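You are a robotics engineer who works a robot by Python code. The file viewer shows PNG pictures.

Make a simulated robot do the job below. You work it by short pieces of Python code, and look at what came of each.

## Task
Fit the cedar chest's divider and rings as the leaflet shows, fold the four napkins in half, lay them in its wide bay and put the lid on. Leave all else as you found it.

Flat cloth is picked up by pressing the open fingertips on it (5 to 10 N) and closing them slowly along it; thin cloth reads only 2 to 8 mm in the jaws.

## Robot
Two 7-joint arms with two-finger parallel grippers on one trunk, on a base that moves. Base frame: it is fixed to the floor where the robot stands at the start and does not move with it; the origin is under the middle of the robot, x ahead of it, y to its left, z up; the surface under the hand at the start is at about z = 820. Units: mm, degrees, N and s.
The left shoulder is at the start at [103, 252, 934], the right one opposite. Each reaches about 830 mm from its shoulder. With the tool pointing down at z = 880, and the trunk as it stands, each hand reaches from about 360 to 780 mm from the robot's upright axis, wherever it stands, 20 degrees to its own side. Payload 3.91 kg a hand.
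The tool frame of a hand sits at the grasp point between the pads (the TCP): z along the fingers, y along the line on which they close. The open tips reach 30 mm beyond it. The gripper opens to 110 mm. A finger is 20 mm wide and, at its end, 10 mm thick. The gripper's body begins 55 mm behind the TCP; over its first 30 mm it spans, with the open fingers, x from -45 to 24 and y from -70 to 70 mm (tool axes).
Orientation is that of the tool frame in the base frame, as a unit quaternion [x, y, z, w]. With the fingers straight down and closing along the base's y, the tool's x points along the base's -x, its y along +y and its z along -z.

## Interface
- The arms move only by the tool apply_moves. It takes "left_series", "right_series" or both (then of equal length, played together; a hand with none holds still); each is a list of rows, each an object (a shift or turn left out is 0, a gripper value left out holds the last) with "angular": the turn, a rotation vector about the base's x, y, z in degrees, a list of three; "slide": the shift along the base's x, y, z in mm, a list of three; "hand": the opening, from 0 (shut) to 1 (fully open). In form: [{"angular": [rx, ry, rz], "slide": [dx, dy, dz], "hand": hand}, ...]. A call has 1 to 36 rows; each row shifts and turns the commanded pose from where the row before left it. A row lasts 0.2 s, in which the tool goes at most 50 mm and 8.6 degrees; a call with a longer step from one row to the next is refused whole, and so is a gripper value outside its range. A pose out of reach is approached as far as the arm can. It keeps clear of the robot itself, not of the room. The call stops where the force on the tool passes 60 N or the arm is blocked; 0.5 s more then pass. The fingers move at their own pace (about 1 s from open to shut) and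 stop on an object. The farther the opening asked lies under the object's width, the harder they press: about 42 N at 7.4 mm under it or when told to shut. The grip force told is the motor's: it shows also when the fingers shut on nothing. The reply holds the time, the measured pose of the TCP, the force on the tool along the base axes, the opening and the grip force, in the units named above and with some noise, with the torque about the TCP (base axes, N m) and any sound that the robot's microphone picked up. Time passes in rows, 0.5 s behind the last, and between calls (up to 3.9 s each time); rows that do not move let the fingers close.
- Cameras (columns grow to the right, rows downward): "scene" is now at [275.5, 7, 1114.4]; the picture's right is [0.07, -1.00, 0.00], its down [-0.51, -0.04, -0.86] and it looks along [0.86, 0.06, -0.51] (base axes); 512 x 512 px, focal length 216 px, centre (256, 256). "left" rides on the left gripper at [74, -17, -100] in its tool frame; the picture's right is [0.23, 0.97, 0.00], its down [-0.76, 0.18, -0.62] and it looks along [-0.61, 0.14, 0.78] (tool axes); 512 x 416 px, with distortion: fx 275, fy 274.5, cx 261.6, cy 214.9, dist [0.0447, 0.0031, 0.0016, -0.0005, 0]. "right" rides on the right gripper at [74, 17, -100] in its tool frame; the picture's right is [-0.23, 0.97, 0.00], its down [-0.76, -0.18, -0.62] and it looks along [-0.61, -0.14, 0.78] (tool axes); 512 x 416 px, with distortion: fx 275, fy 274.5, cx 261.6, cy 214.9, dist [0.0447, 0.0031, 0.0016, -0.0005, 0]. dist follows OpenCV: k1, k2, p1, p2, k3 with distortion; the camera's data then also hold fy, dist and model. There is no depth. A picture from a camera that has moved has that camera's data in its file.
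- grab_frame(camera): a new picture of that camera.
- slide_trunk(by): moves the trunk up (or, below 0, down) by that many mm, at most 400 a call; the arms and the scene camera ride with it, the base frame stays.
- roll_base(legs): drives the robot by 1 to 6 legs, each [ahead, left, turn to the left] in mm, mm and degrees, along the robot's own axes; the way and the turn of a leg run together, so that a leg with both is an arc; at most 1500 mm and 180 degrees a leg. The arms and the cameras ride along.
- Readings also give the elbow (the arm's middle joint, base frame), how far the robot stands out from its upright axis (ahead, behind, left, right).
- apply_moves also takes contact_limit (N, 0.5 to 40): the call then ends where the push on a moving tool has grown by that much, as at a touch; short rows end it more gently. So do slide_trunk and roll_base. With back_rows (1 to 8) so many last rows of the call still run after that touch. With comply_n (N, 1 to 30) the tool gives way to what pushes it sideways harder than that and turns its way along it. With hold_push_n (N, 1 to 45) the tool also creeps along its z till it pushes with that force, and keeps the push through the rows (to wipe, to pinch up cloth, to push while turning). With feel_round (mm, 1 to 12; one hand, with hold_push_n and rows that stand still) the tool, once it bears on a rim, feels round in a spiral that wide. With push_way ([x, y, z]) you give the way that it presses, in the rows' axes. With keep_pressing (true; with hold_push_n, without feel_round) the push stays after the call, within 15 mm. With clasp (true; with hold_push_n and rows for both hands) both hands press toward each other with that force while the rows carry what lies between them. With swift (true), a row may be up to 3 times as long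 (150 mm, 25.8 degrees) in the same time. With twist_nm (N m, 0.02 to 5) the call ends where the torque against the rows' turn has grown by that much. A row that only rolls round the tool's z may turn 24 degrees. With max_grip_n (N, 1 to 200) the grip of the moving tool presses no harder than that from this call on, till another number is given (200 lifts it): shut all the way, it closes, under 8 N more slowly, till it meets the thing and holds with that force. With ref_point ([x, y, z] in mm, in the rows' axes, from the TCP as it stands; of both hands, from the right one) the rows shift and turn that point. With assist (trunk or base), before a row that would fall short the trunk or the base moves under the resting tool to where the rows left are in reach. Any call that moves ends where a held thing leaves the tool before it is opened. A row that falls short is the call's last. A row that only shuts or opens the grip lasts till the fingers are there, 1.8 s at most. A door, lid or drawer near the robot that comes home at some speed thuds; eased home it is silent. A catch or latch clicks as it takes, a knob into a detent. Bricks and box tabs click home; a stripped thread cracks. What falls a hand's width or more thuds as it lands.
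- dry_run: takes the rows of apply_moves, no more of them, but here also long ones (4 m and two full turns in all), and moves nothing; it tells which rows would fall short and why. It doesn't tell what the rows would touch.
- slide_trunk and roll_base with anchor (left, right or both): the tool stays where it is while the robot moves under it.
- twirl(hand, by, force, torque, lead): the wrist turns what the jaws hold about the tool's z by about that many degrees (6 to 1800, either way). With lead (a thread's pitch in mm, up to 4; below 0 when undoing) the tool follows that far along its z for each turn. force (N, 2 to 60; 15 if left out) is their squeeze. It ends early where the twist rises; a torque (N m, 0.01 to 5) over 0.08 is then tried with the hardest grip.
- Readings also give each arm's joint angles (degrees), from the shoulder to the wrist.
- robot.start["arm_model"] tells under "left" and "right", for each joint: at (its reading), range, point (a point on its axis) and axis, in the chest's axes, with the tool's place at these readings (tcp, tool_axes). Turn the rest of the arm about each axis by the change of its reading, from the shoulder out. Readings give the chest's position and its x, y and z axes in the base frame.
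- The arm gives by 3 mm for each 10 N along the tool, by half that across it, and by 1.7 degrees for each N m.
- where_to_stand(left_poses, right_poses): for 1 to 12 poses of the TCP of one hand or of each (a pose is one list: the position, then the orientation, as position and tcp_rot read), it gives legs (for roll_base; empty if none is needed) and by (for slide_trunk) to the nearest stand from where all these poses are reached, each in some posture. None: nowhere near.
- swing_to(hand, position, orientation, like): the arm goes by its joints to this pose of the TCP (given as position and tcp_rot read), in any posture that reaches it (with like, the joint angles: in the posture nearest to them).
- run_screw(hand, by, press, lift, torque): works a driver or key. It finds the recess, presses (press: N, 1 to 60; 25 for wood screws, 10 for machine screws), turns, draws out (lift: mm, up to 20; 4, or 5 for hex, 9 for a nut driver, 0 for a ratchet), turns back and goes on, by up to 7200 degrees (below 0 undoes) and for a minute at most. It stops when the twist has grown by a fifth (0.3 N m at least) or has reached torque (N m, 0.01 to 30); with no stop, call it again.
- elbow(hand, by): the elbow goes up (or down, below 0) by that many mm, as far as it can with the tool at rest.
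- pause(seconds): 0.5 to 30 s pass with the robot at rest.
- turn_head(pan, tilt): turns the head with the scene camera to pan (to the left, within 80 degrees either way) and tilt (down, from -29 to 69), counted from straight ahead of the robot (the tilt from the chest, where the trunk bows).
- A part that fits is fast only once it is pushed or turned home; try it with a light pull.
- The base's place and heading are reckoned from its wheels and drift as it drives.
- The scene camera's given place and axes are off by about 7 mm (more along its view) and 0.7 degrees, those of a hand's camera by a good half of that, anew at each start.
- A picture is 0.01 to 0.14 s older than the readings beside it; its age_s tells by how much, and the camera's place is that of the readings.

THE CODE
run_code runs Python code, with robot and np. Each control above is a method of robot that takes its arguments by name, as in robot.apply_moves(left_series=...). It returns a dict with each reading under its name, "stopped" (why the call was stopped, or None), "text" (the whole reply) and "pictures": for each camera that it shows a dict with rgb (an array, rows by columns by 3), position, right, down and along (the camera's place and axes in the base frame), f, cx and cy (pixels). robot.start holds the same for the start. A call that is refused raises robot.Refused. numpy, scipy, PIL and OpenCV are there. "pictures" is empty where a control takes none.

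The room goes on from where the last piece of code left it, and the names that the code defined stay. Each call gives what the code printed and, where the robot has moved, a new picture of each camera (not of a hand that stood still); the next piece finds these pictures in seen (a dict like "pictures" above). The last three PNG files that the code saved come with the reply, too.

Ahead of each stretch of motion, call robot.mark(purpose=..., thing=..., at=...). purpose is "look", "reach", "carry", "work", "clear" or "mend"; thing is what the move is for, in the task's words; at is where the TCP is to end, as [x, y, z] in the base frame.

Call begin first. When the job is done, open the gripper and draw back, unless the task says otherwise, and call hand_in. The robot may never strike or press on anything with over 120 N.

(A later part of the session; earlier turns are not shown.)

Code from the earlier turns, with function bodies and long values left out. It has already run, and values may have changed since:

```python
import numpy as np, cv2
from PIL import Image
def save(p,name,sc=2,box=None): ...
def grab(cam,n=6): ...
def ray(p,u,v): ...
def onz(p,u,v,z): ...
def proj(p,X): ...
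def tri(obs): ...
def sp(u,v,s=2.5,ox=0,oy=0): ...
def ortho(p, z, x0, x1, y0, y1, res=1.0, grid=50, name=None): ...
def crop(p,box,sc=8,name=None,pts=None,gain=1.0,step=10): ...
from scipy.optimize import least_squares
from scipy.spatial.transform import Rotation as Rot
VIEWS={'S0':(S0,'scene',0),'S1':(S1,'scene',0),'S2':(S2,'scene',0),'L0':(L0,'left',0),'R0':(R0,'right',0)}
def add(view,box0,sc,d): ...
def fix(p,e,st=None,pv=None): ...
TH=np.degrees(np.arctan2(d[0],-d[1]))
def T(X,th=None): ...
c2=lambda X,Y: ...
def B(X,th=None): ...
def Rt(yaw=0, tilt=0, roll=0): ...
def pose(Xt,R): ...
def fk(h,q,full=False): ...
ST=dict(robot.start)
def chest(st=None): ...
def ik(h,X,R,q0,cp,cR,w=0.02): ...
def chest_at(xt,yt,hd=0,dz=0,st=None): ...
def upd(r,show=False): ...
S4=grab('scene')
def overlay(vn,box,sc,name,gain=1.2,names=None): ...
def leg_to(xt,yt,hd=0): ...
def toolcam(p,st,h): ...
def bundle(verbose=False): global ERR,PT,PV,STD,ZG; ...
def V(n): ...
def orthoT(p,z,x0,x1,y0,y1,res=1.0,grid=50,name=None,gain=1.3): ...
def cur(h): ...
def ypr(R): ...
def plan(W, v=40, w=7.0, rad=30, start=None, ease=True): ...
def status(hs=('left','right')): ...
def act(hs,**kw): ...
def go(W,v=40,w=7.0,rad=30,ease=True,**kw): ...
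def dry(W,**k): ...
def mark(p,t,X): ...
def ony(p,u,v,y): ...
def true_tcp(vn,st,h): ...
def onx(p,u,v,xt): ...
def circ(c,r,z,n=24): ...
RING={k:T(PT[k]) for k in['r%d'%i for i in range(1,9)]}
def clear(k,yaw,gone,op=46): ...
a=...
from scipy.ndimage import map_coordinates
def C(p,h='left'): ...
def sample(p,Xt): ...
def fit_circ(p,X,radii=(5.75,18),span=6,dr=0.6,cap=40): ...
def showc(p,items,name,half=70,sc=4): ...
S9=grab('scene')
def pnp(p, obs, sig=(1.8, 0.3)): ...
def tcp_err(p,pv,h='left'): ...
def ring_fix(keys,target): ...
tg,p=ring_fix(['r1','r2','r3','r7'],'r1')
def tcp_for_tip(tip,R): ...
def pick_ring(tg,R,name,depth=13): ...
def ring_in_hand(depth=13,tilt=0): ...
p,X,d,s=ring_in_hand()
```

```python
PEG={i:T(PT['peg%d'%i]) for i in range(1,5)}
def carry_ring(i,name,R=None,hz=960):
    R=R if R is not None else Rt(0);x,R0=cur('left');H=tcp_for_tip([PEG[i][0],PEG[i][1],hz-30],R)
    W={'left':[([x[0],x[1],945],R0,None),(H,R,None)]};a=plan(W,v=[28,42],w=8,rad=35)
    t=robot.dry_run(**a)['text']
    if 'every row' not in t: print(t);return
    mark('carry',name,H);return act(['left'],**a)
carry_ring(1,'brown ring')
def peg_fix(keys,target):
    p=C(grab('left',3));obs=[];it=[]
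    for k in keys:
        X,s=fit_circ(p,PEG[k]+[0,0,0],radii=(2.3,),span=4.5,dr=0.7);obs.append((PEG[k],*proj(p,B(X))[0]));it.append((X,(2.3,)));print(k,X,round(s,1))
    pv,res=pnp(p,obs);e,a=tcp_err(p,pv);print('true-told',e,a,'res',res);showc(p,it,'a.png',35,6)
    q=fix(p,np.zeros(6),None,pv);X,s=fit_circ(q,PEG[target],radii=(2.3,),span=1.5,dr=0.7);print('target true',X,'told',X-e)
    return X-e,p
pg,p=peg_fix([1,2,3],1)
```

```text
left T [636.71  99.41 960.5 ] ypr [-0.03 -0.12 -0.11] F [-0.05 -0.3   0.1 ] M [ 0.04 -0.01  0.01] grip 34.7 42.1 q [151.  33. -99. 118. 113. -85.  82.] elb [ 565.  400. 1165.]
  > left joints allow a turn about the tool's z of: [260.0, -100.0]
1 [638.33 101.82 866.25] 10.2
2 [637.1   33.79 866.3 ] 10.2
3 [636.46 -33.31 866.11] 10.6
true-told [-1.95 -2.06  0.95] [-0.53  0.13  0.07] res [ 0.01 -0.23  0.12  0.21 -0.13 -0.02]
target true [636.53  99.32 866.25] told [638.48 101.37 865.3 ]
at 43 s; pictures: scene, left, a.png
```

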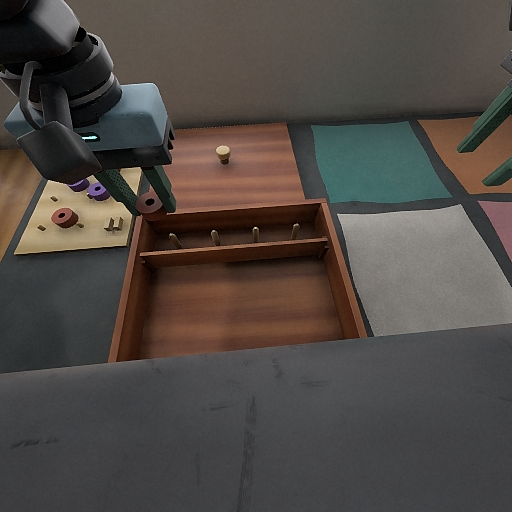

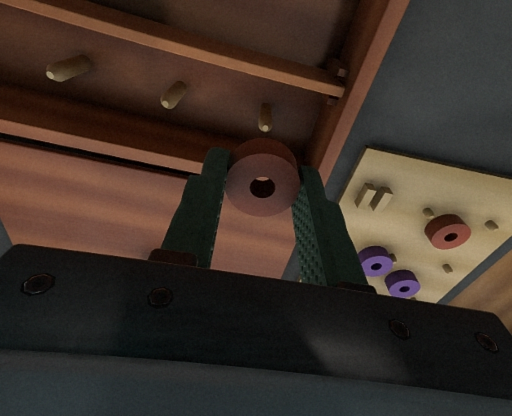

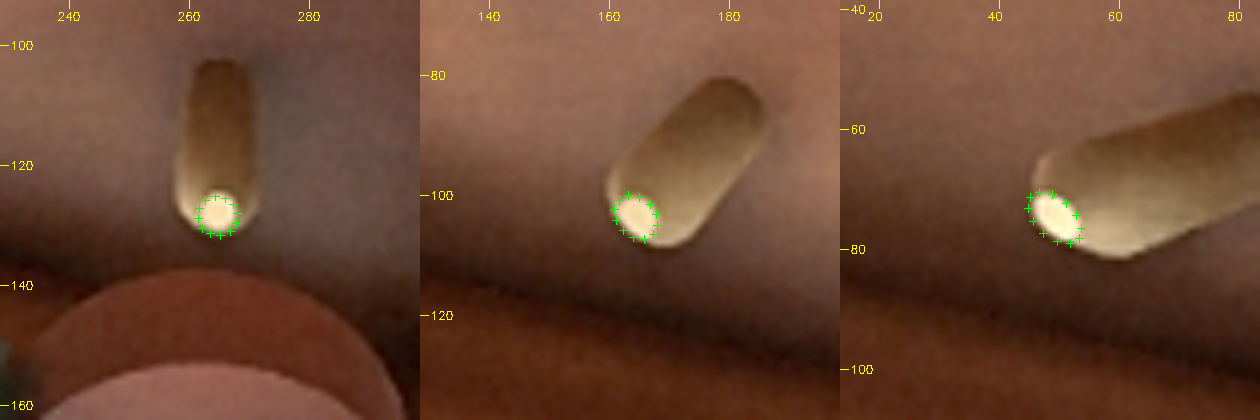

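```python
def place_ring(pg,name,level,R=None,off=(0,0),depth=13):
    R=R if R is not None else Rt(0);xy=np.array(pg[:2])-off;seat=pg[2]-41.3+17*(level+1)-depth
    A=tcp_for_tip([*xy,pg[2]+22-depth+3],R);Z=tcp_for_tip([*xy,seat-3],R);mark('carry',name,Z+[0,0,3])
    go({'left':[(A,R,None)]},v=22)
    r=go({'left':[(Z,R,None)]},v=5,ease=False,contact_limit=5)
    print('above seat by',cur('left')[0][2]-(Z[2]+3));return r
r=place_ring(pg,'brown ring',0)
```

```text
left T [637.96 101.54 906.9 ] ypr [ 0.09 -0.11  0.01] F [-0.02 -0.1   0.  ] M [ 0.02 -0.    0.  ] grip 34.7 42.3 q [ 146.   34. -103.  120.  106.  -81.   84.] elb [ 576.  401. 1137.]
  > left joints allow a turn about the tool's z of: [260.0, -100.0]
STOPPED: stopped in row 11 (left hand): the force on the tool changed by as much as was asked; the commanded pose now lies on the row's line, as far along as the tool got
left T [638.01 101.23 857.7 ] ypr [ 0.09  0.46 -0.04] F [-0.13 -0.18  1.  ] M [ 0.04 -0.06 -0.01] grip 34.7 42.4 q [ 142.   33. -107.  122.   99.  -76.   86.] elb [ 585.  398. 1116.]
  > left joints allow a turn about the tool's z of: [250.0, -100.0]
  > stopped in row 11 (left hand): the force on the tool changed by as much as was asked; the commanded pose now lies on the row's line, as far along as the tool got
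above seat by -0.30214245438878606
at 47 s; pictures: scene, left
```

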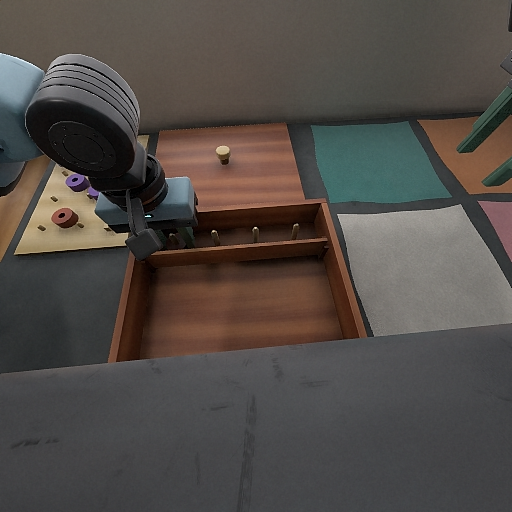

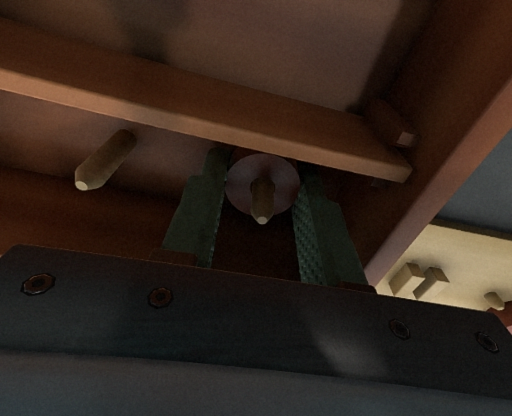

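```python
def next_ring(k,R,name,prev,e=(1.5,0,0),op=46,hz=915):
    x,R0=cur('left');mark('clear',prev,[x[0],x[1],935])
    act(['left'],left_series=[{'hand':44/110}])
    H=tcp_for_tip([RING[k][0]-e[0],RING[k][1]-e[1],hz-30],R)
    mid=np.array([x[0],x[1],940]);u=np.r_[H[:2]-x[:2],0];u/=np.linalg.norm(u)
    W={'left':[(mid,R0,None),(np.r_[(H-u*35)[:2],938],R,op),(H,R,op)]};a=plan(W,v=[28,42,28],w=8,rad=[25,30])
    t=robot.dry_run(**a)['text']
    if 'every row' not in t: print(t);return
    mark('reach',name,H);return act(['left'],**a)
next_ring('r2',Rt(20),'brown ring','brown ring',e=(1,-1))
tg,p=ring_fix(['r2','r3','r4'],'r2')
```

```text
left T [637.91 101.25 857.6 ] ypr [ 0.09  0.46 -0.04] F [-0.24 -0.27  0.2 ] M [ 0.03 -0.04  0.  ] grip 44.5 0.1 q [ 142.   33. -107.  122.   99.  -76.   86.] elb [ 585.  398. 1116.]
  > left_mean force: [-0.2, -0.3, 0.45]
  > right_mean force: [-0.38, 0.03, -0.22]
  > left joints allow a turn about the tool's z of: [250.0, -100.0]
left T [714.84 314.95 914.4 ] ypr [19.63 -0.25 -0.05] F [-0.15 -0.28  0.2 ] M [ 0.05 -0.03  0.  ] grip 44.5 0.0 q [ 148.   60. -108.  108.  102.  -89.   66.] elb [ 480.  515. 1102.]
  > left joints allow a turn about the tool's z of: [240.0, -110.0]
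r2 [714.11 315.03 842.42] 18.0
r3 [773.74 264.83 842.41] 18.0
r4 [803.85 316.59 842.36] 10.8
true-told [ 1.05 -0.69 -0.03] [-0.13 -0.    0.01] res [ 0.04  0.04 -0.12  0.18  0.05 -0.27]
target true [715.71 314.53 840.92] told [714.66 315.22 840.95]
at 50 s; pictures: scene, left, a.png
```

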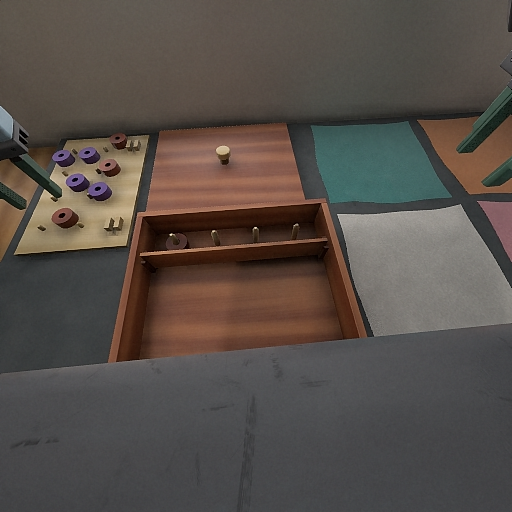

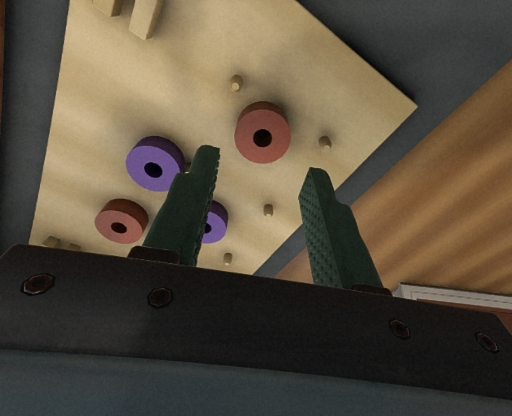

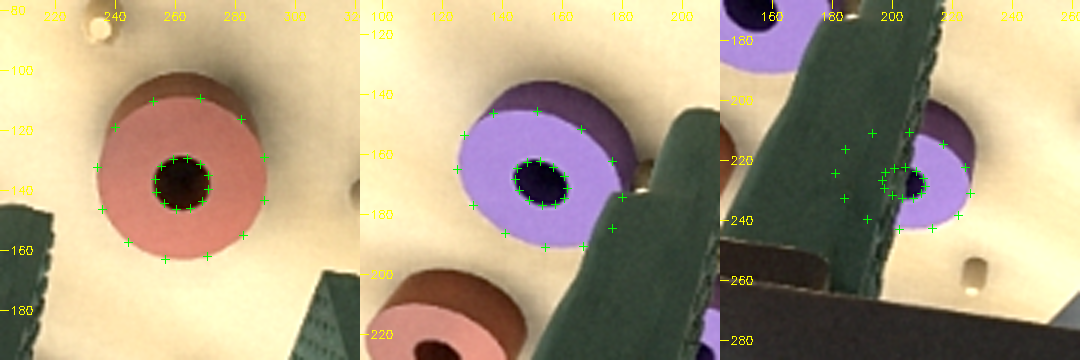

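```python
r=pick_ring(tg,Rt(20),'brown ring')
p,X,d,s=ring_in_hand();print('in hand',d,s)
assert 33<ST['left_grip_width']<36.5 and np.abs(d[:2]).max()<1.5
PEGT={i:PEG[i].copy() for i in PEG}
def carry_ring(i,name,R=None,hz=960,e=(-1.8,-2)):
    R=R if R is not None else Rt(0);x,R0=cur('left');H=tcp_for_tip([PEG[i][0]-e[0],PEG[i][1]-e[1],hz-30],R)
    W={'left':[([x[0],x[1],945],R0,None),(H,R,None)]};a=plan(W,v=[28,42],w=8,rad=35)
    t=robot.dry_run(**a)['text']
    assert 'every row' in t,t
    mark('carry',name,H);return act(['left'],**a)
carry_ring(2,'brown ring')
pg,p=peg_fix([1,2,3],2)
```

```text
left T [715.23 316.1  858.7 ] ypr [20.1  -0.08  0.14] F [-0.1   0.02  0.1 ] M [ 0.01 -0.    0.  ] grip 32.5 42.1 q [ 141.   61. -109.  109.   97.  -84.   67.] elb [ 485.  518. 1081.]
  > left joints allow a turn about the tool's z of: [240.0, -100.0]
in hand [-1.  -0.5 13. ] 15.22238274546886
Traceback (most recent call last):
  File "code45", line 4, in <module>
    assert 33<ST['left_grip_width']<36.5 and np.abs(d[:2]).max()<1.5
           ^^^^^^^^^^^^^^^^^^^^^^^^^^^^^^^^^^^^^^^^^^^^^^^^^^^^^^^^^
AssertionError
at 52 s; pictures: scene, left
```

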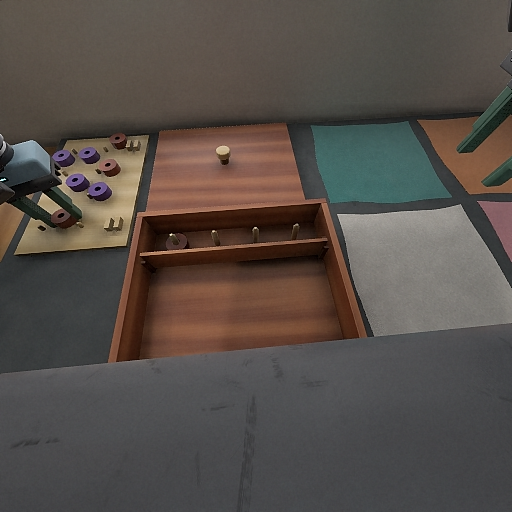

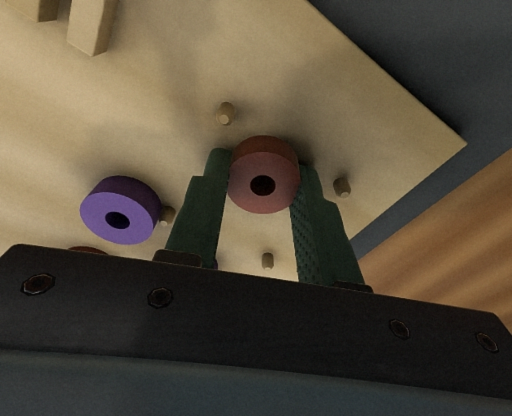

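```python
def carry_ring(i,name,R=None,hz=960,e=(-1.8,-2)):
    R=R if R is not None else Rt(0);x,R0=cur('left');H=tcp_for_tip([PEG[i][0]-e[0],PEG[i][1]-e[1],hz-30],R)
    W={'left':[([x[0],x[1],945],R0,None),(H,R,None)]};a=plan(W,v=[28,42],w=8,rad=35)
    t=robot.dry_run(**a)['text']
    assert 'every row' in t,t
    mark('carry',name,H);return act(['left'],**a)
carry_ring(2,'brown ring')
p,X,d,s=ring_in_hand(12.3);print('in hand',d,s)
pg,p=peg_fix([1,2,3],2)
```

```text
left T [636.97  32.27 960.  ] ypr [ 0.2   0.1  -0.24] F [-0.13 -0.18  0.2 ] M [ 0.02 -0.01  0.  ] grip 32.2 42.2 q [150.  22. -98. 111. 113. -84.  87.] elb [ 590.  337. 1172.]
  > left joints allow a turn about the tool's z of: [260.0, -90.0]
in hand [-0.5  0.  12.3] 14.458827077467731
1 [638.83 102.72 866.25] 10.2
2 [638.4   33.99 866.3 ] 10.0
3 [637.56 -33.81 866.11] 10.2
true-told [-2.28 -3.08  0.12] [-0.26  0.13 -0.03] res [-0.09  0.07  0.29 -0.25 -0.19  0.1 ]
target true [636.1   30.69 866.3 ] told [638.38  33.77 866.18]
at 55 s; pictures: scene, left, a.png
```

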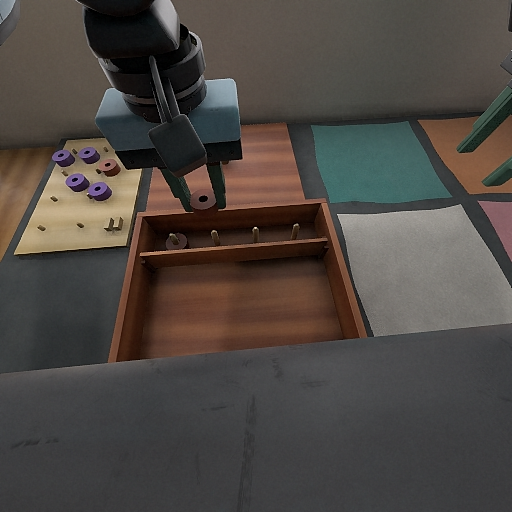

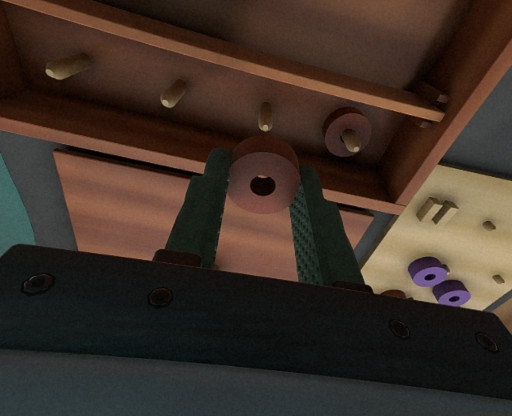

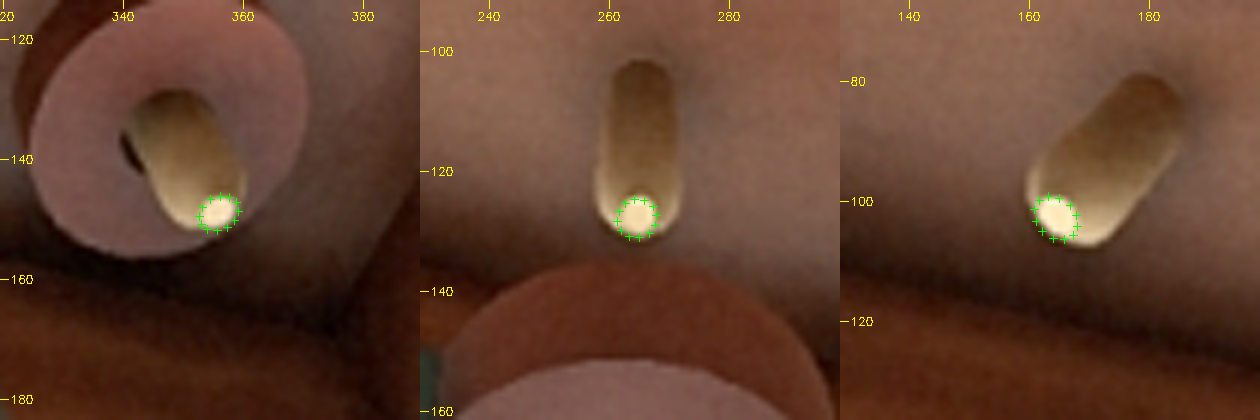

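```python
r=place_ring(pg,'brown ring',0,off=d[:2],depth=12.3)
assert cur('left')[0][2]<862
next_ring('r7',Rt(-65),'brown ring','brown ring',e=(3,0.5))
tg,p=ring_fix(['r7','r4','r5'],'r7')
```

```text
left T [639.23  33.74 908.7 ] ypr [ 0.09  0.22 -0.13] F [-0.13 -0.18  0.1 ] M [ 0.03 -0.01  0.  ] grip 32.5 41.9 q [ 145.   22. -101.  114.  107.  -80.   89.] elb [ 601.  337. 1145.]
  > left joints allow a turn about the tool's z of: [260.0, -90.0]
left T [639.41  33.61 858.  ] ypr [0.08 0.26 0.44] F [-0.27  0.24  2.1 ] M [ 0.01 -0.03  0.01] grip 32.2 42.0 q [ 141.   21. -106.  114.  101.  -75.   90.] elb [ 611.  331. 1122.]
  > left joints allow a turn about the tool's z of: [260.0, -100.0]
above seat by -1.5847281508333708
left T [639.46  33.3  857.3 ] ypr [ 0.09 -0.19  0.47] F [0.02 0.1  0.6 ] M [0.03 0.01 0.01] grip 44.5 0.5 q [ 141.   20. -106.  114.  101.  -76.   90.] elb [ 611.  330. 1121.]
  > left_mean force: [-0.05, 0.06, 1.25]
  > right_mean force: [-0.15, 0.25, -0.11]
  > left joints allow a turn about the tool's z of: [260.0, -100.0]
left T [841.47 259.18 915.6 ] ypr [-65.32   0.32  -0.35] F [-0.16 -0.38  0.3 ] M [ 0.05 -0.02  0.01] grip 44.2 0.1 q [ 137.   38. -100.   74.  101.  -91.  -29.] elb [ 577.  419. 1094.]
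  > left joints allow a turn about the tool's z of: [140.0, -200.0]
r7 [841.3  257.83 842.35] 16.2
r4 [804.25 314.99 842.36] 12.5
r5 [885.98 311.42 842.32] 17.3
true-told [ 1.89  1.28 -0.13] [ 0.02 -0.07  0.26] res [ 0.44  0.14 -0.08 -0.08 -0.14 -0.02]
target true [843.7  258.63 840.85] told [841.81 257.35 840.99]
at 62 s; pictures: scene, left, a.png
```

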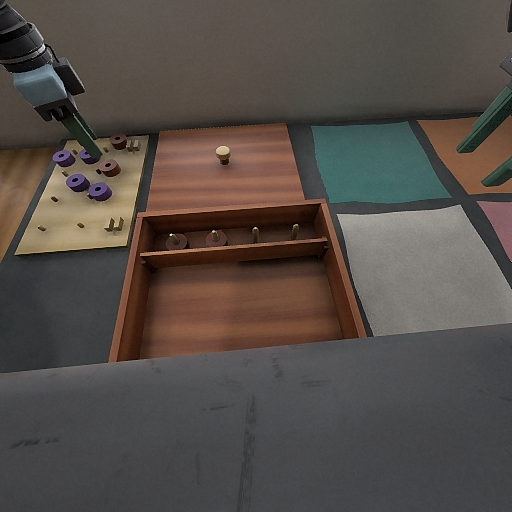

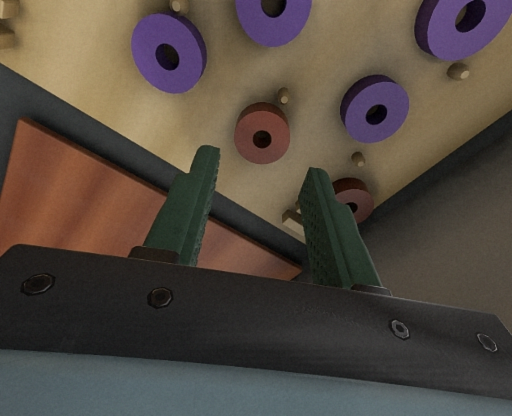

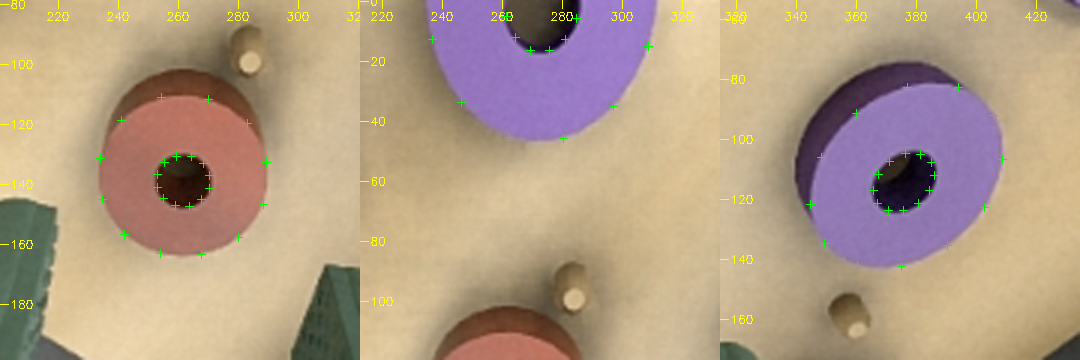

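```python
LR7=p
def pick_and_carry(tg,R,i,name,Rp=None,keys=(2,3,4),e=(-2.2,-3),depth=13):
    pick_ring(tg,R,name,depth);x,Rn=cur('left');dep=tg[2]-(x+30*T(Rn.apply([0,0,1])))[2]
    assert 31.5<ST['left_grip_width']<36.5
    carry_ring(i,name,Rp,e=e)
    p,X,d,s=ring_in_hand(dep);print('in hand',d,s)
    pg,p=peg_fix(keys,i);return pg,d
pg,d=pick_and_carry(tg,Rt(-65),3,'brown ring')
```

```text
left T [840.94 257.13 858.8 ] ypr [-64.81  -0.11   0.2 ] F [-0.11 -0.08  3.  ] M [0.05 0.04 0.  ] grip 32.5 42.3 q [ 131.   38. -100.   76.   97.  -86.  -27.] elb [ 581.  421. 1067.]
  > left joints allow a turn about the tool's z of: [140.0, -200.0]
left T [637.1  -34.45 959.  ] ypr [-0.14 -0.24 -0.1 ] F [-0.02 -0.1   0.2 ] M [0.01 0.01 0.01] grip 32.5 41.6 q [150.  10. -97. 102. 115. -83.  88.] elb [ 602.  272. 1175.]
  > left joints allow a turn about the tool's z of: [260.0, -90.0]
in hand [ 1.8   0.2  12.19] 12.578680275103588
2 [639.1   34.69 866.3 ] 9.7
3 [638.76 -33.51 866.11] 9.8
4 [ 637.5  -101.53  866.7 ] 10.2
true-told [-3.1  -3.67  0.33] [-0.25  0.15  0.08] res [ 0.01  0.06  0.1  -0.35 -0.14  0.17]
target true [635.66 -37.51 866.11] told [638.76 -33.84 865.78]
at 67 s; pictures: scene, left, a.png
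```

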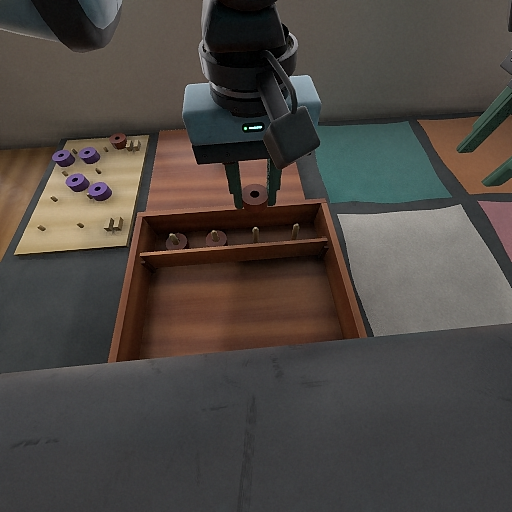

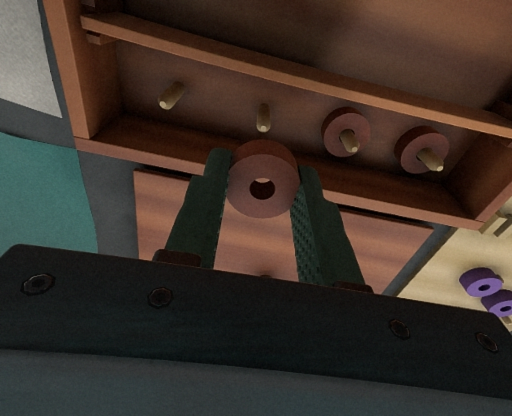

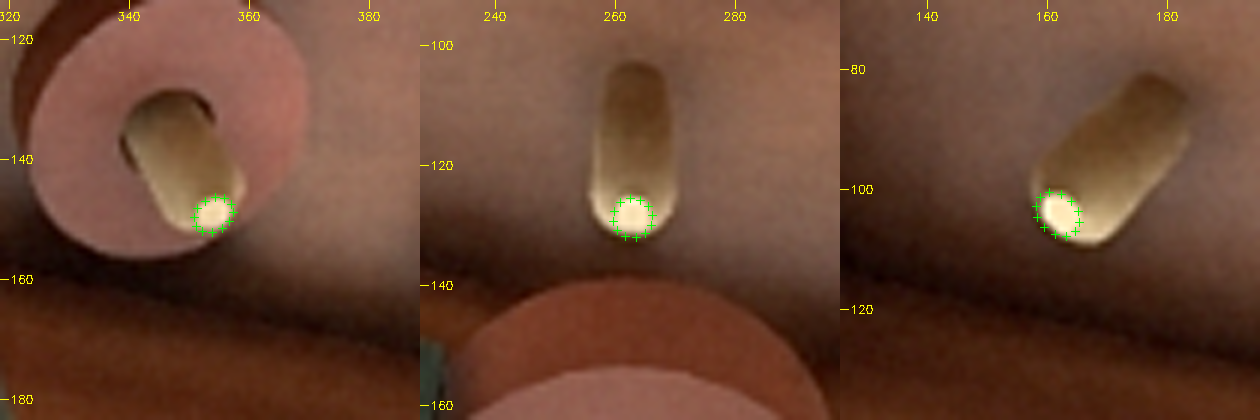

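```python
r=place_ring(pg,'brown ring',0,off=(1.2,0.1),depth=13)
a=orthoT(V('L3'),835,880,1000,200,320,0.2,10,gain=1.6);b=orthoT(V('S9'),835,880,1000,200,320,0.2,10,gain=1.6)
Image.fromarray(np.hstack([a,b])).save('a.png')
# room corner from the first right-hand view; skirting top edge
c2=lambda X,Y:(230+(X+.5)/4-.5,180+(Y+.5)/4-.5)
o,dd=ray(V('S2'),*c2(88,20));o=T(o);dd=T(dd)
for yw in(-762,-770,-778): print('corner',o+dd*(yw-o[1])/dd[1])
for z in(70,80,100): print('skirt top',z,[T(onz(V('S2'),*c2(*q),z)) for q in[(225,585),(445,768),(740,990)]])
print('skirt foot',[T(onz(V('S2'),*c2(*q),0)) for q in [(207,645),(285,710),(483,870),(607,972)]])
crop(S4,(380,20,512,200),6,'b.png',gain=2);
```

```text
left T [638.03 -34.29 907.5 ] ypr [ 0.31  0.34 -0.03] F [-0.13 -0.18  0.1 ] M [ 0.03 -0.    0.01] grip 32.5 41.9 q [ 146.   10. -102.  104.  109.  -78.   91.] elb [ 612.  269. 1153.]
  > left joints allow a turn about the tool's z of: [260.0, -90.0]
left T [638.52 -33.76 857.2 ] ypr [-0.26 -0.11  0.12] F [-0.11 -0.08  3.  ] M [ 0.12 -0.04  0.01] grip 32.5 40.8 q [ 142.    9. -106.  105.  104.  -74.   92.] elb [ 621.  263. 1128.]
  > left joints allow a turn about the tool's z of: [260.0, -90.0]
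above seat by -1.2827010920693738
corner [ 963.94 -762.    855.6 ]
corner [ 972.65 -770.    852.59]
corner [ 981.35 -778.    849.57]
skirt top 70 [array([ 745.56, -814.78,   70.  ]), array([ 387.19, -793.79,   70.  ]), array([  76.51, -796.61,   70.  ])]
skirt top 80 [array([ 740.76, -807.91,   80.  ]), array([ 385.86, -787.13,   80.  ]), array([  78.19, -789.92,   80.  ])]
skirt top 100 [array([ 731.17, -794.18,  100.  ]), array([ 383.2 , -773.81,  100.  ]), array([  81.55, -776.54,  100.  ])]
skirt foot [array([ 728.13, -759.79,    0.  ]), array([ 587.42, -758.27,    0.  ]), array([ 306.51, -760.3 ,    0.  ]), array([ 167.85, -759.6 ,    0.  ])]
at 71 s; pictures: scene, left, a.png, b.png
```

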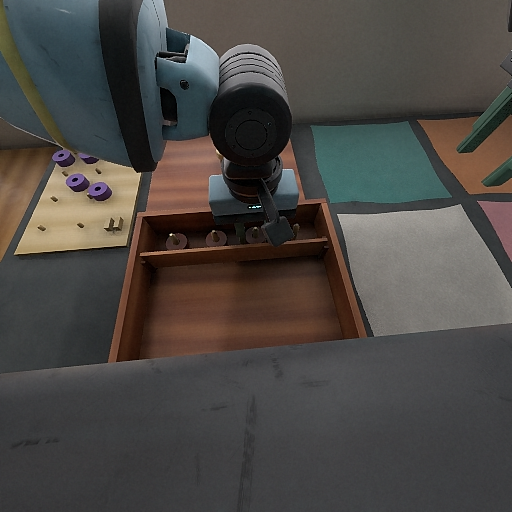

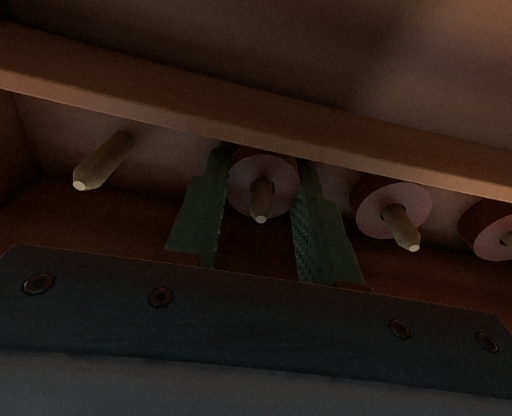

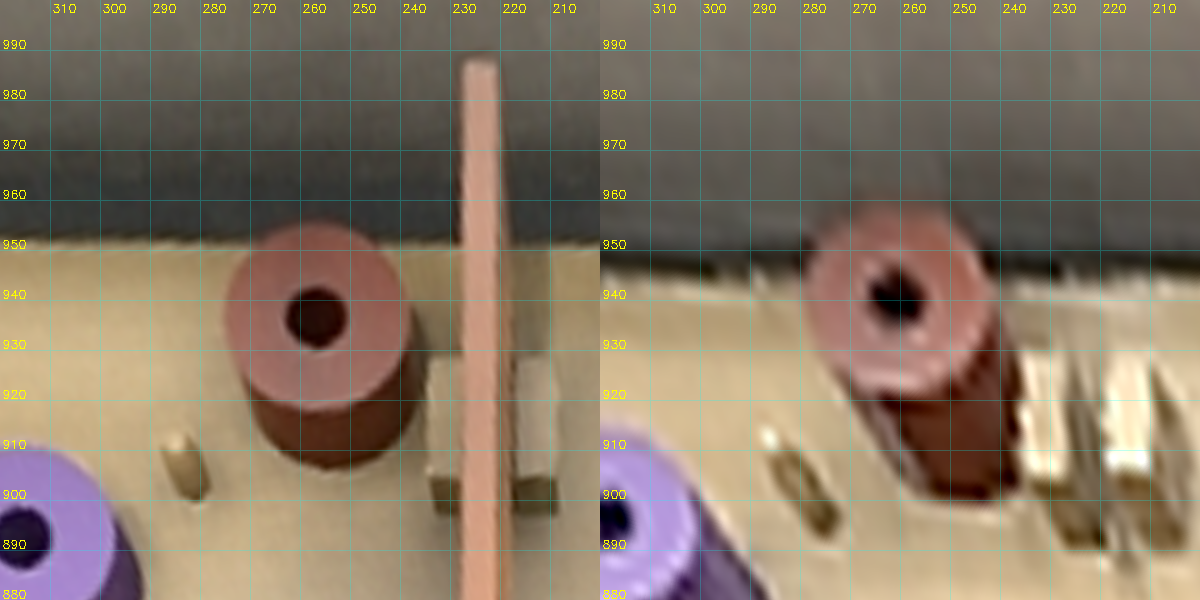

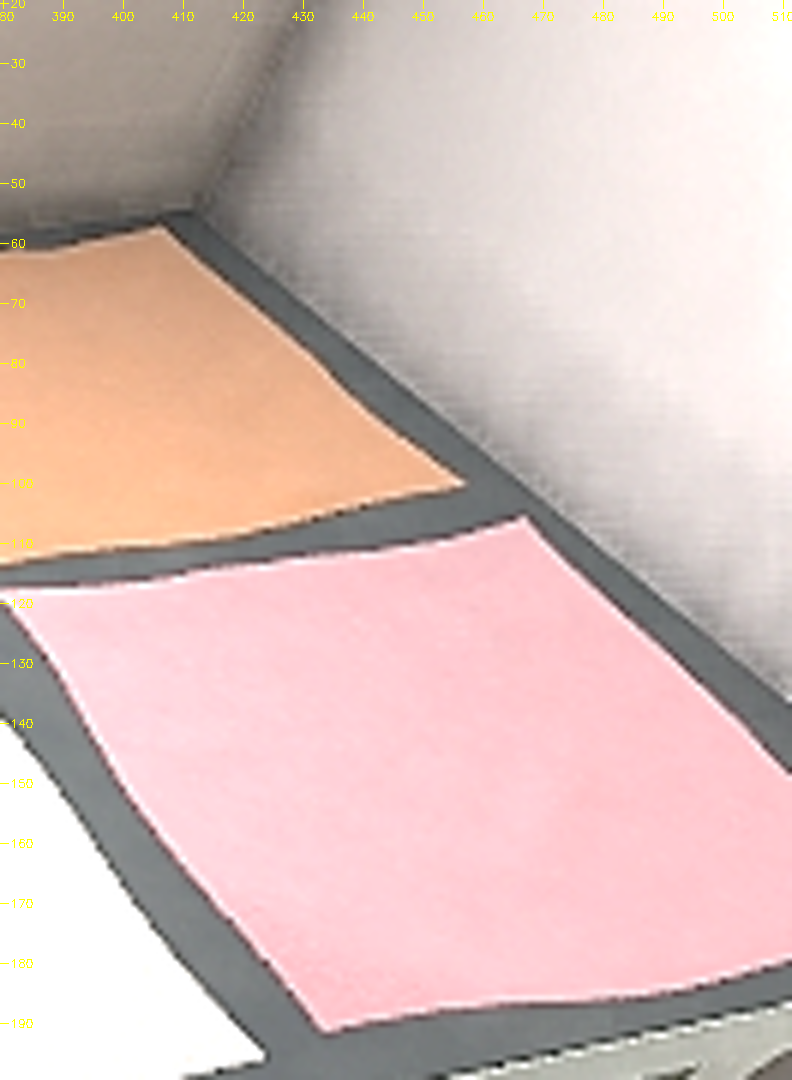

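```python
R8=Rt(32,15)
next_ring('r8',R8,'brown ring','brown ring',e=(1.5,0),hz=900)
tg,p=ring_fix(['r8','r5'],'r8')
Xp,s=fit_circ(p,T(PT['pin7'])+[-1,0,0.3],radii=(1.7,),span=4,dr=0.6);print('pin',Xp,s)
```

```text
left T [638.5  -34.56 857.2 ] ypr [-0.26  0.02  0.23] F [-0.29 -1.88  2.7 ] M [ 0.04 -0.03  0.  ] grip 44.2 0.1 q [ 142.    9. -106.  105.  104.  -74.   92.] elb [ 621.  263. 1128.]
  > left_mean force: [0.08, -1.3, 2.82]
  > right_mean force: [0.09, 0.1, -0.12]
  > left joints allow a turn about the tool's z of: [260.0, -90.0]
left T [922.98 252.34 898.  ] ypr [32.   14.84 -0.01] F [-0.26 -0.36 -0.1 ] M [ 0.02 -0.02  0.01] grip 44.5 0.0 q [ 139.   26. -113.   61.   96.  -77.   66.] elb [ 605.  361. 1106.]
  > left joints allow a turn about the tool's z of: [230.0, -110.0]
r8 [931.01 258.77 842.4 ] 13.5
r5 [887.98 317.42 842.32] 15.5
true-told [ 0.97 -2.36 -3.03] [-0.35 -0.06  0.02] res [ 0.    0.1  -0.05 -0.16]
target true [931.11 255.47 840.9 ] told [930.13 257.83 843.92]
pin [912.92 287.36 834.94] 4.984177668185997
at 75 s; pictures: scene, left, a.png
```

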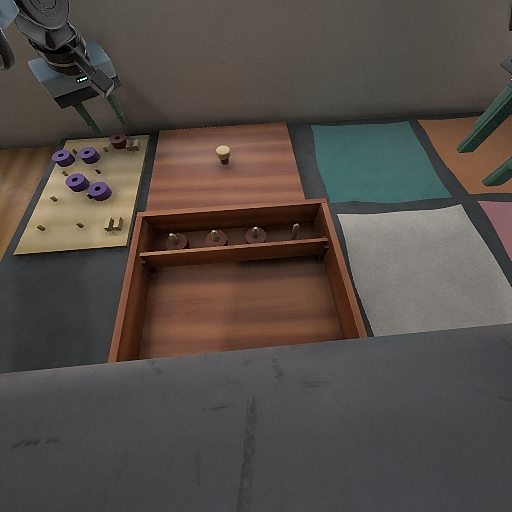

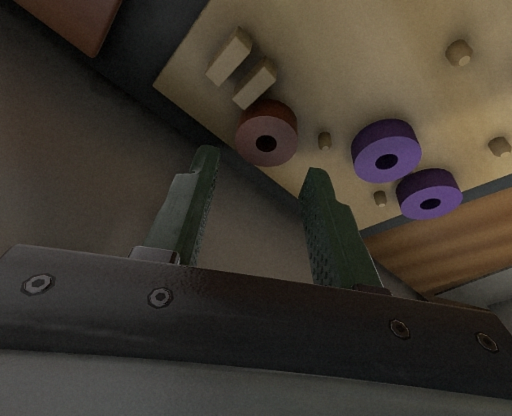

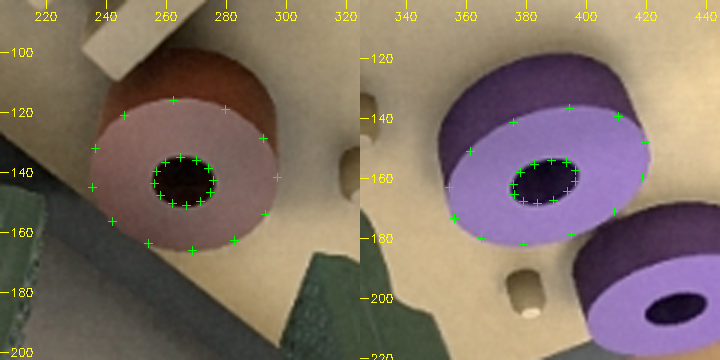

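```python
obs=[];q=fix(p,np.zeros(6),None,pnp(p,[(RING[k],*proj(p,B(X))[0]) for k,X in(('r8',[931.01,258.77,842.4]),('r5',[887.98,317.42,842.32]))])[0]);it=[]
for k in['r8','r5','r6','pin7','pin8','pin5','pin6']:
    rad=(5.75,18) if k[0]=='r' else (1.7,);X,s=fit_circ(q,T(PT[k]),radii=rad,span=2,dr=0.6);print(k,X-T(PT[k]),round(s,1));obs.append((T(PT[k]),*proj(q,B(X))[0]));it.append((X,rad))
pv,res=pnp(p,obs);e,a=tcp_err(p,pv);print(e,a,res);showc(q,it,'a.png',22,5)
q=fix(p,np.zeros(6),None,pv);X,s=fit_circ(q,RING['r8'],span=2);tg=X-e;print(tg)
```

```text
r8 [-0.1  0.   0. ] 14.3
r5 [0.  0.2 0. ] 17.0
r6 [-0.8  0.6  0. ] 16.4
pin7 [-0.2  0.   0. ] 5.4
pin8 [1.  2.1 0. ] 6.7
pin5 [0.1 0.2 0. ] 6.1
pin6 [-0.2  0.5  0. ] 6.0
[ 0.83 -2.53 -2.68] [-0.65 -0.11 -0.11] [ 0.14  0.12  0.04 -0.01 -1.14  0.46 -0.07  0.31  0.36 -1.55  0.05 -0.36
 -0.1   0.03]
[930.28 257.89 843.57]
at 75 s; pictures: a.png
```

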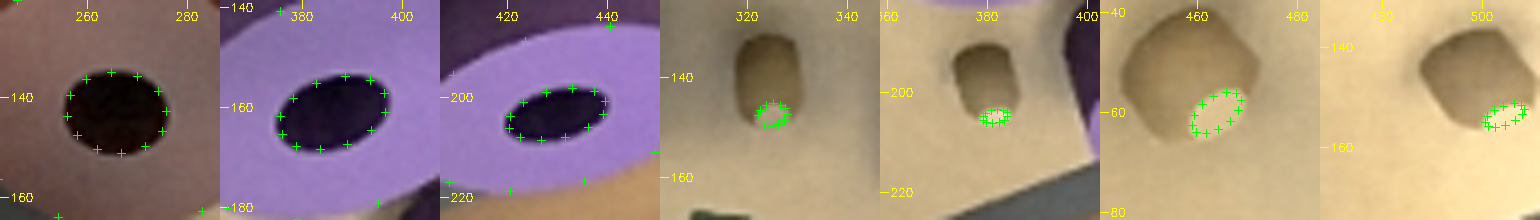

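```python
off=2.2*np.array([np.sin(np.radians(32)),-np.cos(np.radians(32)),0]);X=tcp_for_tip(tg+off-[0,0,11.5],R8)
mark('reach','brown ring',X)
go({'left':[(X+[0,0,17],R8,None)]},v=14)
r=go({'left':[(X,R8,None)]},v=5,ease=False,contact_limit=4);print(X)
if not r['stopped']: act(['left'],left_series=[{'hand':0.0}])
```

```text
left T [924.41 251.71 877.5 ] ypr [31.99 14.99  0.06] F [-0.11 -0.08  0.2 ] M [-0.01  0.01  0.  ] grip 44.5 0.0 q [ 137.   26. -113.   61.   95.  -75.   66.] elb [ 607.  361. 1095.]
  > left joints allow a turn about the tool's z of: [230.0, -110.0]
left T [924.56 251.39 862.  ] ypr [31.99 14.99  0.06] F [-0.03 -0.2  -0.1 ] M [0. 0. 0.] grip 44.5 0.0 q [ 136.   26. -113.   61.   94.  -74.   67.] elb [ 609.  361. 1087.]
  > left joints allow a turn about the tool's z of: [230.0, -100.0]
[924.86 251.91 861.05]
left T [925.08 251.51 861.9 ] ypr [31.99 14.99  0.06] F [-0.24 -0.27 -0.2 ] M [ 0.02 -0.02  0.  ] grip 32.5 41.8 q [ 136.   26. -113.   61.   94.  -74.   66.] elb [ 609.  361. 1087.]
  > left_mean force: [-0.07, -0.15, 0.09]
  > right_mean force: [0.09, 0.12, -0.13]
  > left joints allow a turn about the tool's z of: [230.0, -100.0]
at 79 s; pictures: scene, left
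```

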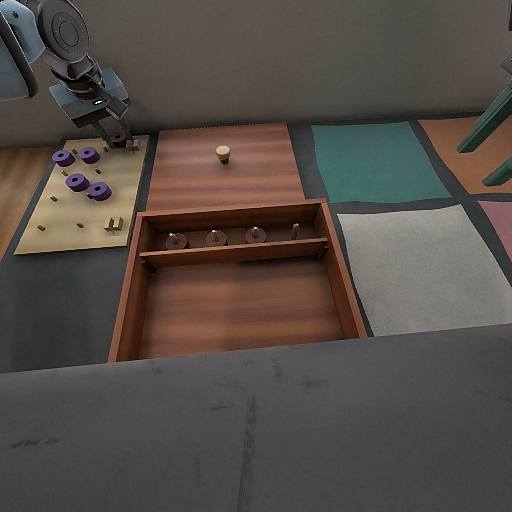

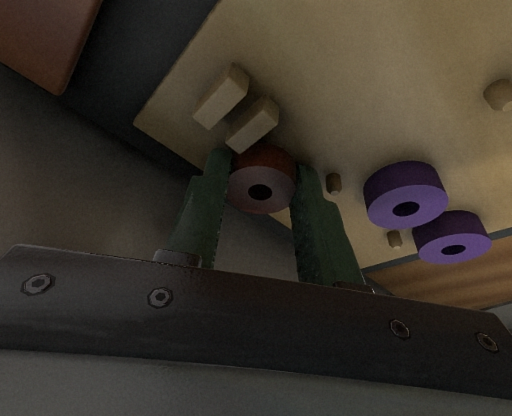

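```python
x,Rn=cur('left');dep=tg[2]-(x+30*T(Rn.apply([0,0,1])))[2]
p,X,d,s=ring_in_hand(dep);print('in hand at pick',d,s)
Rp=Rt(0,15);carry_ring(4,'brown ring',Rp,hz=945,e=(-3,-4))
p,X,d,s=ring_in_hand(dep);print('in hand',d,s);showc(p,[(X,(5.75,18))],'b.png')
pg,p=peg_fix([2,3,4],4)
```

```text
in hand at pick [ 2.7   1.8  10.65] 11.802059206716622
left T [ 630.46 -101.02  943.4 ] ypr [ 0.17 15.1  -0.04] F [-0.31 -0.05 -0.1 ] M [-0.   -0.02  0.01] grip 32.5 41.9 q [152.  -2. -99. 101. 102. -78. 101.] elb [ 594.  201. 1188.]
  > left joints allow a turn about the tool's z of: [270.0, -70.0]
in hand [ 2.7   0.1  10.65] 16.591503416267685
2 [640.9   35.89 866.3 ] 9.7
3 [640.46 -32.91 866.11] 10.7
4 [ 639.3  -102.03  866.7 ] 10.4
true-told [-3.66 -3.45 -1.24] [-0.14  0.19  0.1 ] res [ 0.06  0.07 -0.04 -0.27 -0.04  0.09]
target true [ 634.7  -105.73  866.7 ] told [ 638.36 -102.29  867.94]
at 82 s; pictures: scene, left, b.png, a.png
```

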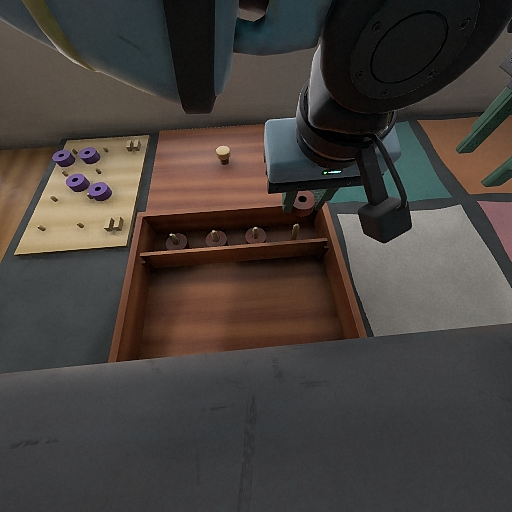

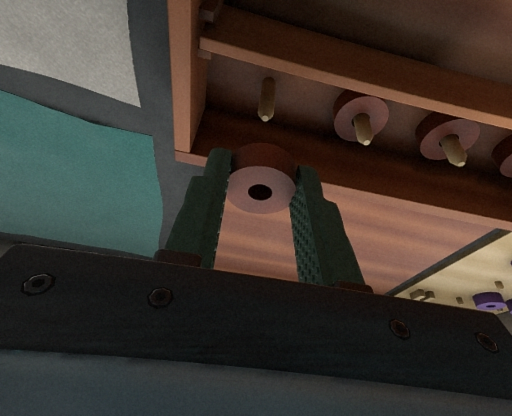

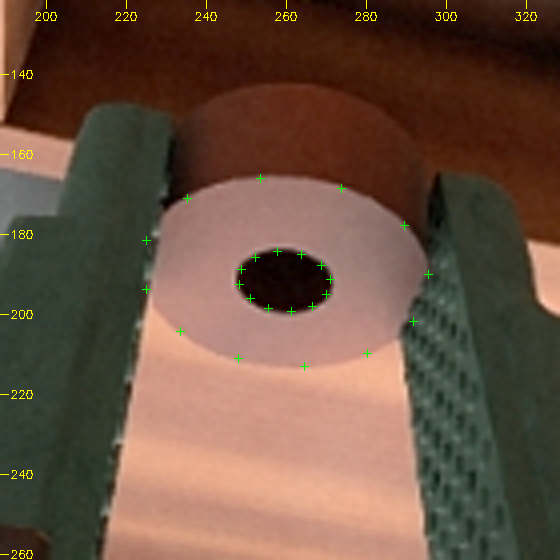

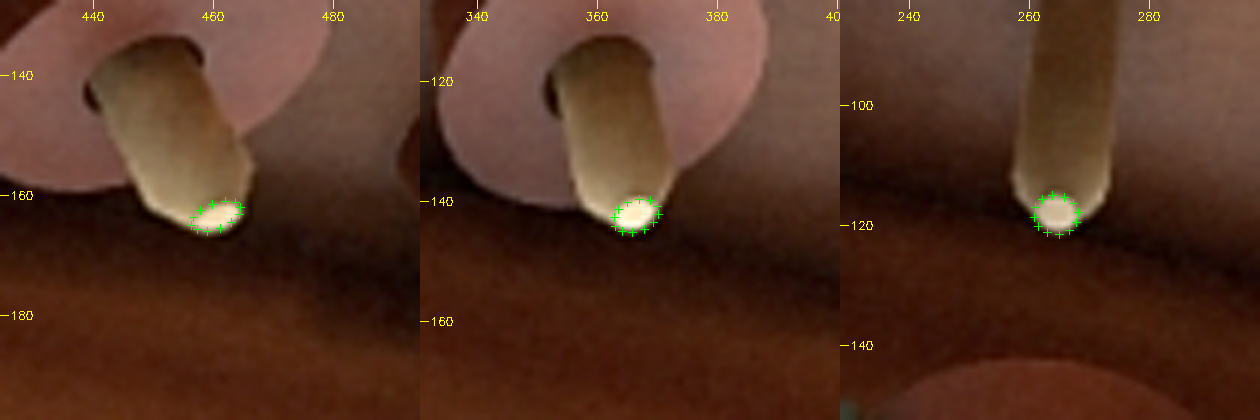

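```python
ph=C(grab('left',6));x,Rn=cur('left');tip=x+30*T(Rn.apply([0,0,1]))
def best_r(p,X,rs):
    a=np.linspace(0,2*np.pi,90,endpoint=False);e=np.stack([np.cos(a),np.sin(a),0*a],1)
    sc=[np.linalg.norm(sample(p,X+(r+.3)*e)-sample(p,X+(r-.3)*e),axis=-1).mean() for r in rs];return rs[int(np.argmax(sc))]
for dz in(9,10.5,12,13.5,15):
    X,s=fit_circ(ph,tip+[0,0,dz],span=6,dr=0.35);print(dz,X-tip,round(s,2),best_r(ph,X,np.arange(16.5,19.5,.05)),best_r(ph,X,np.arange(5,6.5,.03)))
q=V('L4');X,s=fit_circ(q,RING['r3'],span=2,dr=.35);print('ref',best_r(q,X,np.arange(16.5,19.5,.05)),best_r(q,X,np.arange(5,6.5,.03)))
q=V('L3');X,s=fit_circ(q,RING['r8'],span=2,dr=.35);print('ref r8',best_r(q,X,np.arange(16.5,19.5,.05)),best_r(q,X,np.arange(5,6.5,.03)))
```

```text
9 [4.3 0.2 9. ] 11.9 18.350000000000026 6.17000000000001
10.5 [ 2.8  0.1 10.5] 13.53 18.200000000000024 6.110000000000009
12 [ 1.2 -0.1 12. ] 14.35 17.95000000000002 6.0200000000000085
13.5 [-0.5 -0.5 13.5] 14.2 17.650000000000016 5.9000000000000075
15 [-2.1 -0.8 15. ] 13.27 17.450000000000014 5.810000000000007
ref 17.85000000000002 5.990000000000008
ref r8 18.00000000000002 5.960000000000008
at 82 s; pictures: none, as the robot has not moved
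```

```python
r=place_ring(pg,'brown ring',0,R=Rp,off=(1.2,0),depth=12)
assert cur('left')[0][2]<864
next_ring('r3',Rt(-50),'purple ring','brown ring',e=(2.3,1))
tg,p=ring_fix(['r3','r4'],'r3')
```

```text
left T [ 629.23 -102.45  909.8 ] ypr [ 0.19 14.84 -0.25] F [-0.13 -0.18 -0.2 ] M [ 0.01 -0.01  0.01] grip 32.5 42.0 q [ 149.   -3. -102.  103.   98.  -76.  104.] elb [ 602.  197. 1171.]
  > left joints allow a turn about the tool's z of: [270.0, -70.0]
STOPPED: stopped in row 11 (left hand): the force on the tool changed by as much as was asked; the commanded pose now lies on the row's line, as far along as the tool got
left T [ 629.53 -102.49  859.5 ] ypr [-0.57 14.88  0.31] F [-0.11 -0.08  0.5 ] M [ 0.01 -0.01  0.01] grip 32.5 42.3 q [ 146.   -4. -107.  104.   93.  -72.  106.] elb [ 610.  185. 1148.]
  > left joints allow a turn about the tool's z of: [270.0, -60.0]
  > stopped in row 11 (left hand): the force on the tool changed by as much as was asked; the commanded pose now lies on the row's line, as far along as the tool got
above seat by -1.1138115811085072
left T [ 629.53 -102.49  859.5 ] ypr [-0.57 14.88  0.31] F [-0.13 -0.18  0.1 ] M [ 0.01 -0.01  0.01] grip 44.5 0.0 q [ 146.   -4. -107.  104.   93.  -72.  106.] elb [ 610.  186. 1148.]
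  > left_mean force: [-0.13, -0.19, 0.27]
  > right_mean force: [-0.03, 0.34, -0.11]
  > left joints allow a turn about the tool's z of: [270.0, -60.0]
left T [773.7  263.97 915.  ] ypr [-49.57   0.12  -0.32] F [ 0.07 -0.21 -0.1 ] M [0.03 0.01 0.  ] grip 44.5 0.0 q [ 141.   47. -102.   94.  102.  -90.   -4.] elb [ 540.  465. 1101.]
  > left joints allow a turn about the tool's z of: [170.0, -180.0]
r3 [774.44 263.33 842.41] 18.5
r4 [804.25 314.99 842.36] 19.3
true-told [ 1.1   0.95 -0.15] [ 0.02 -0.04  0.13] res [ 0.07  0.1  -0.03 -0.09]
target true [776.04 263.93 840.91] told [774.94 262.99 841.06]
at 90 s; pictures: scene, left, a.png
```

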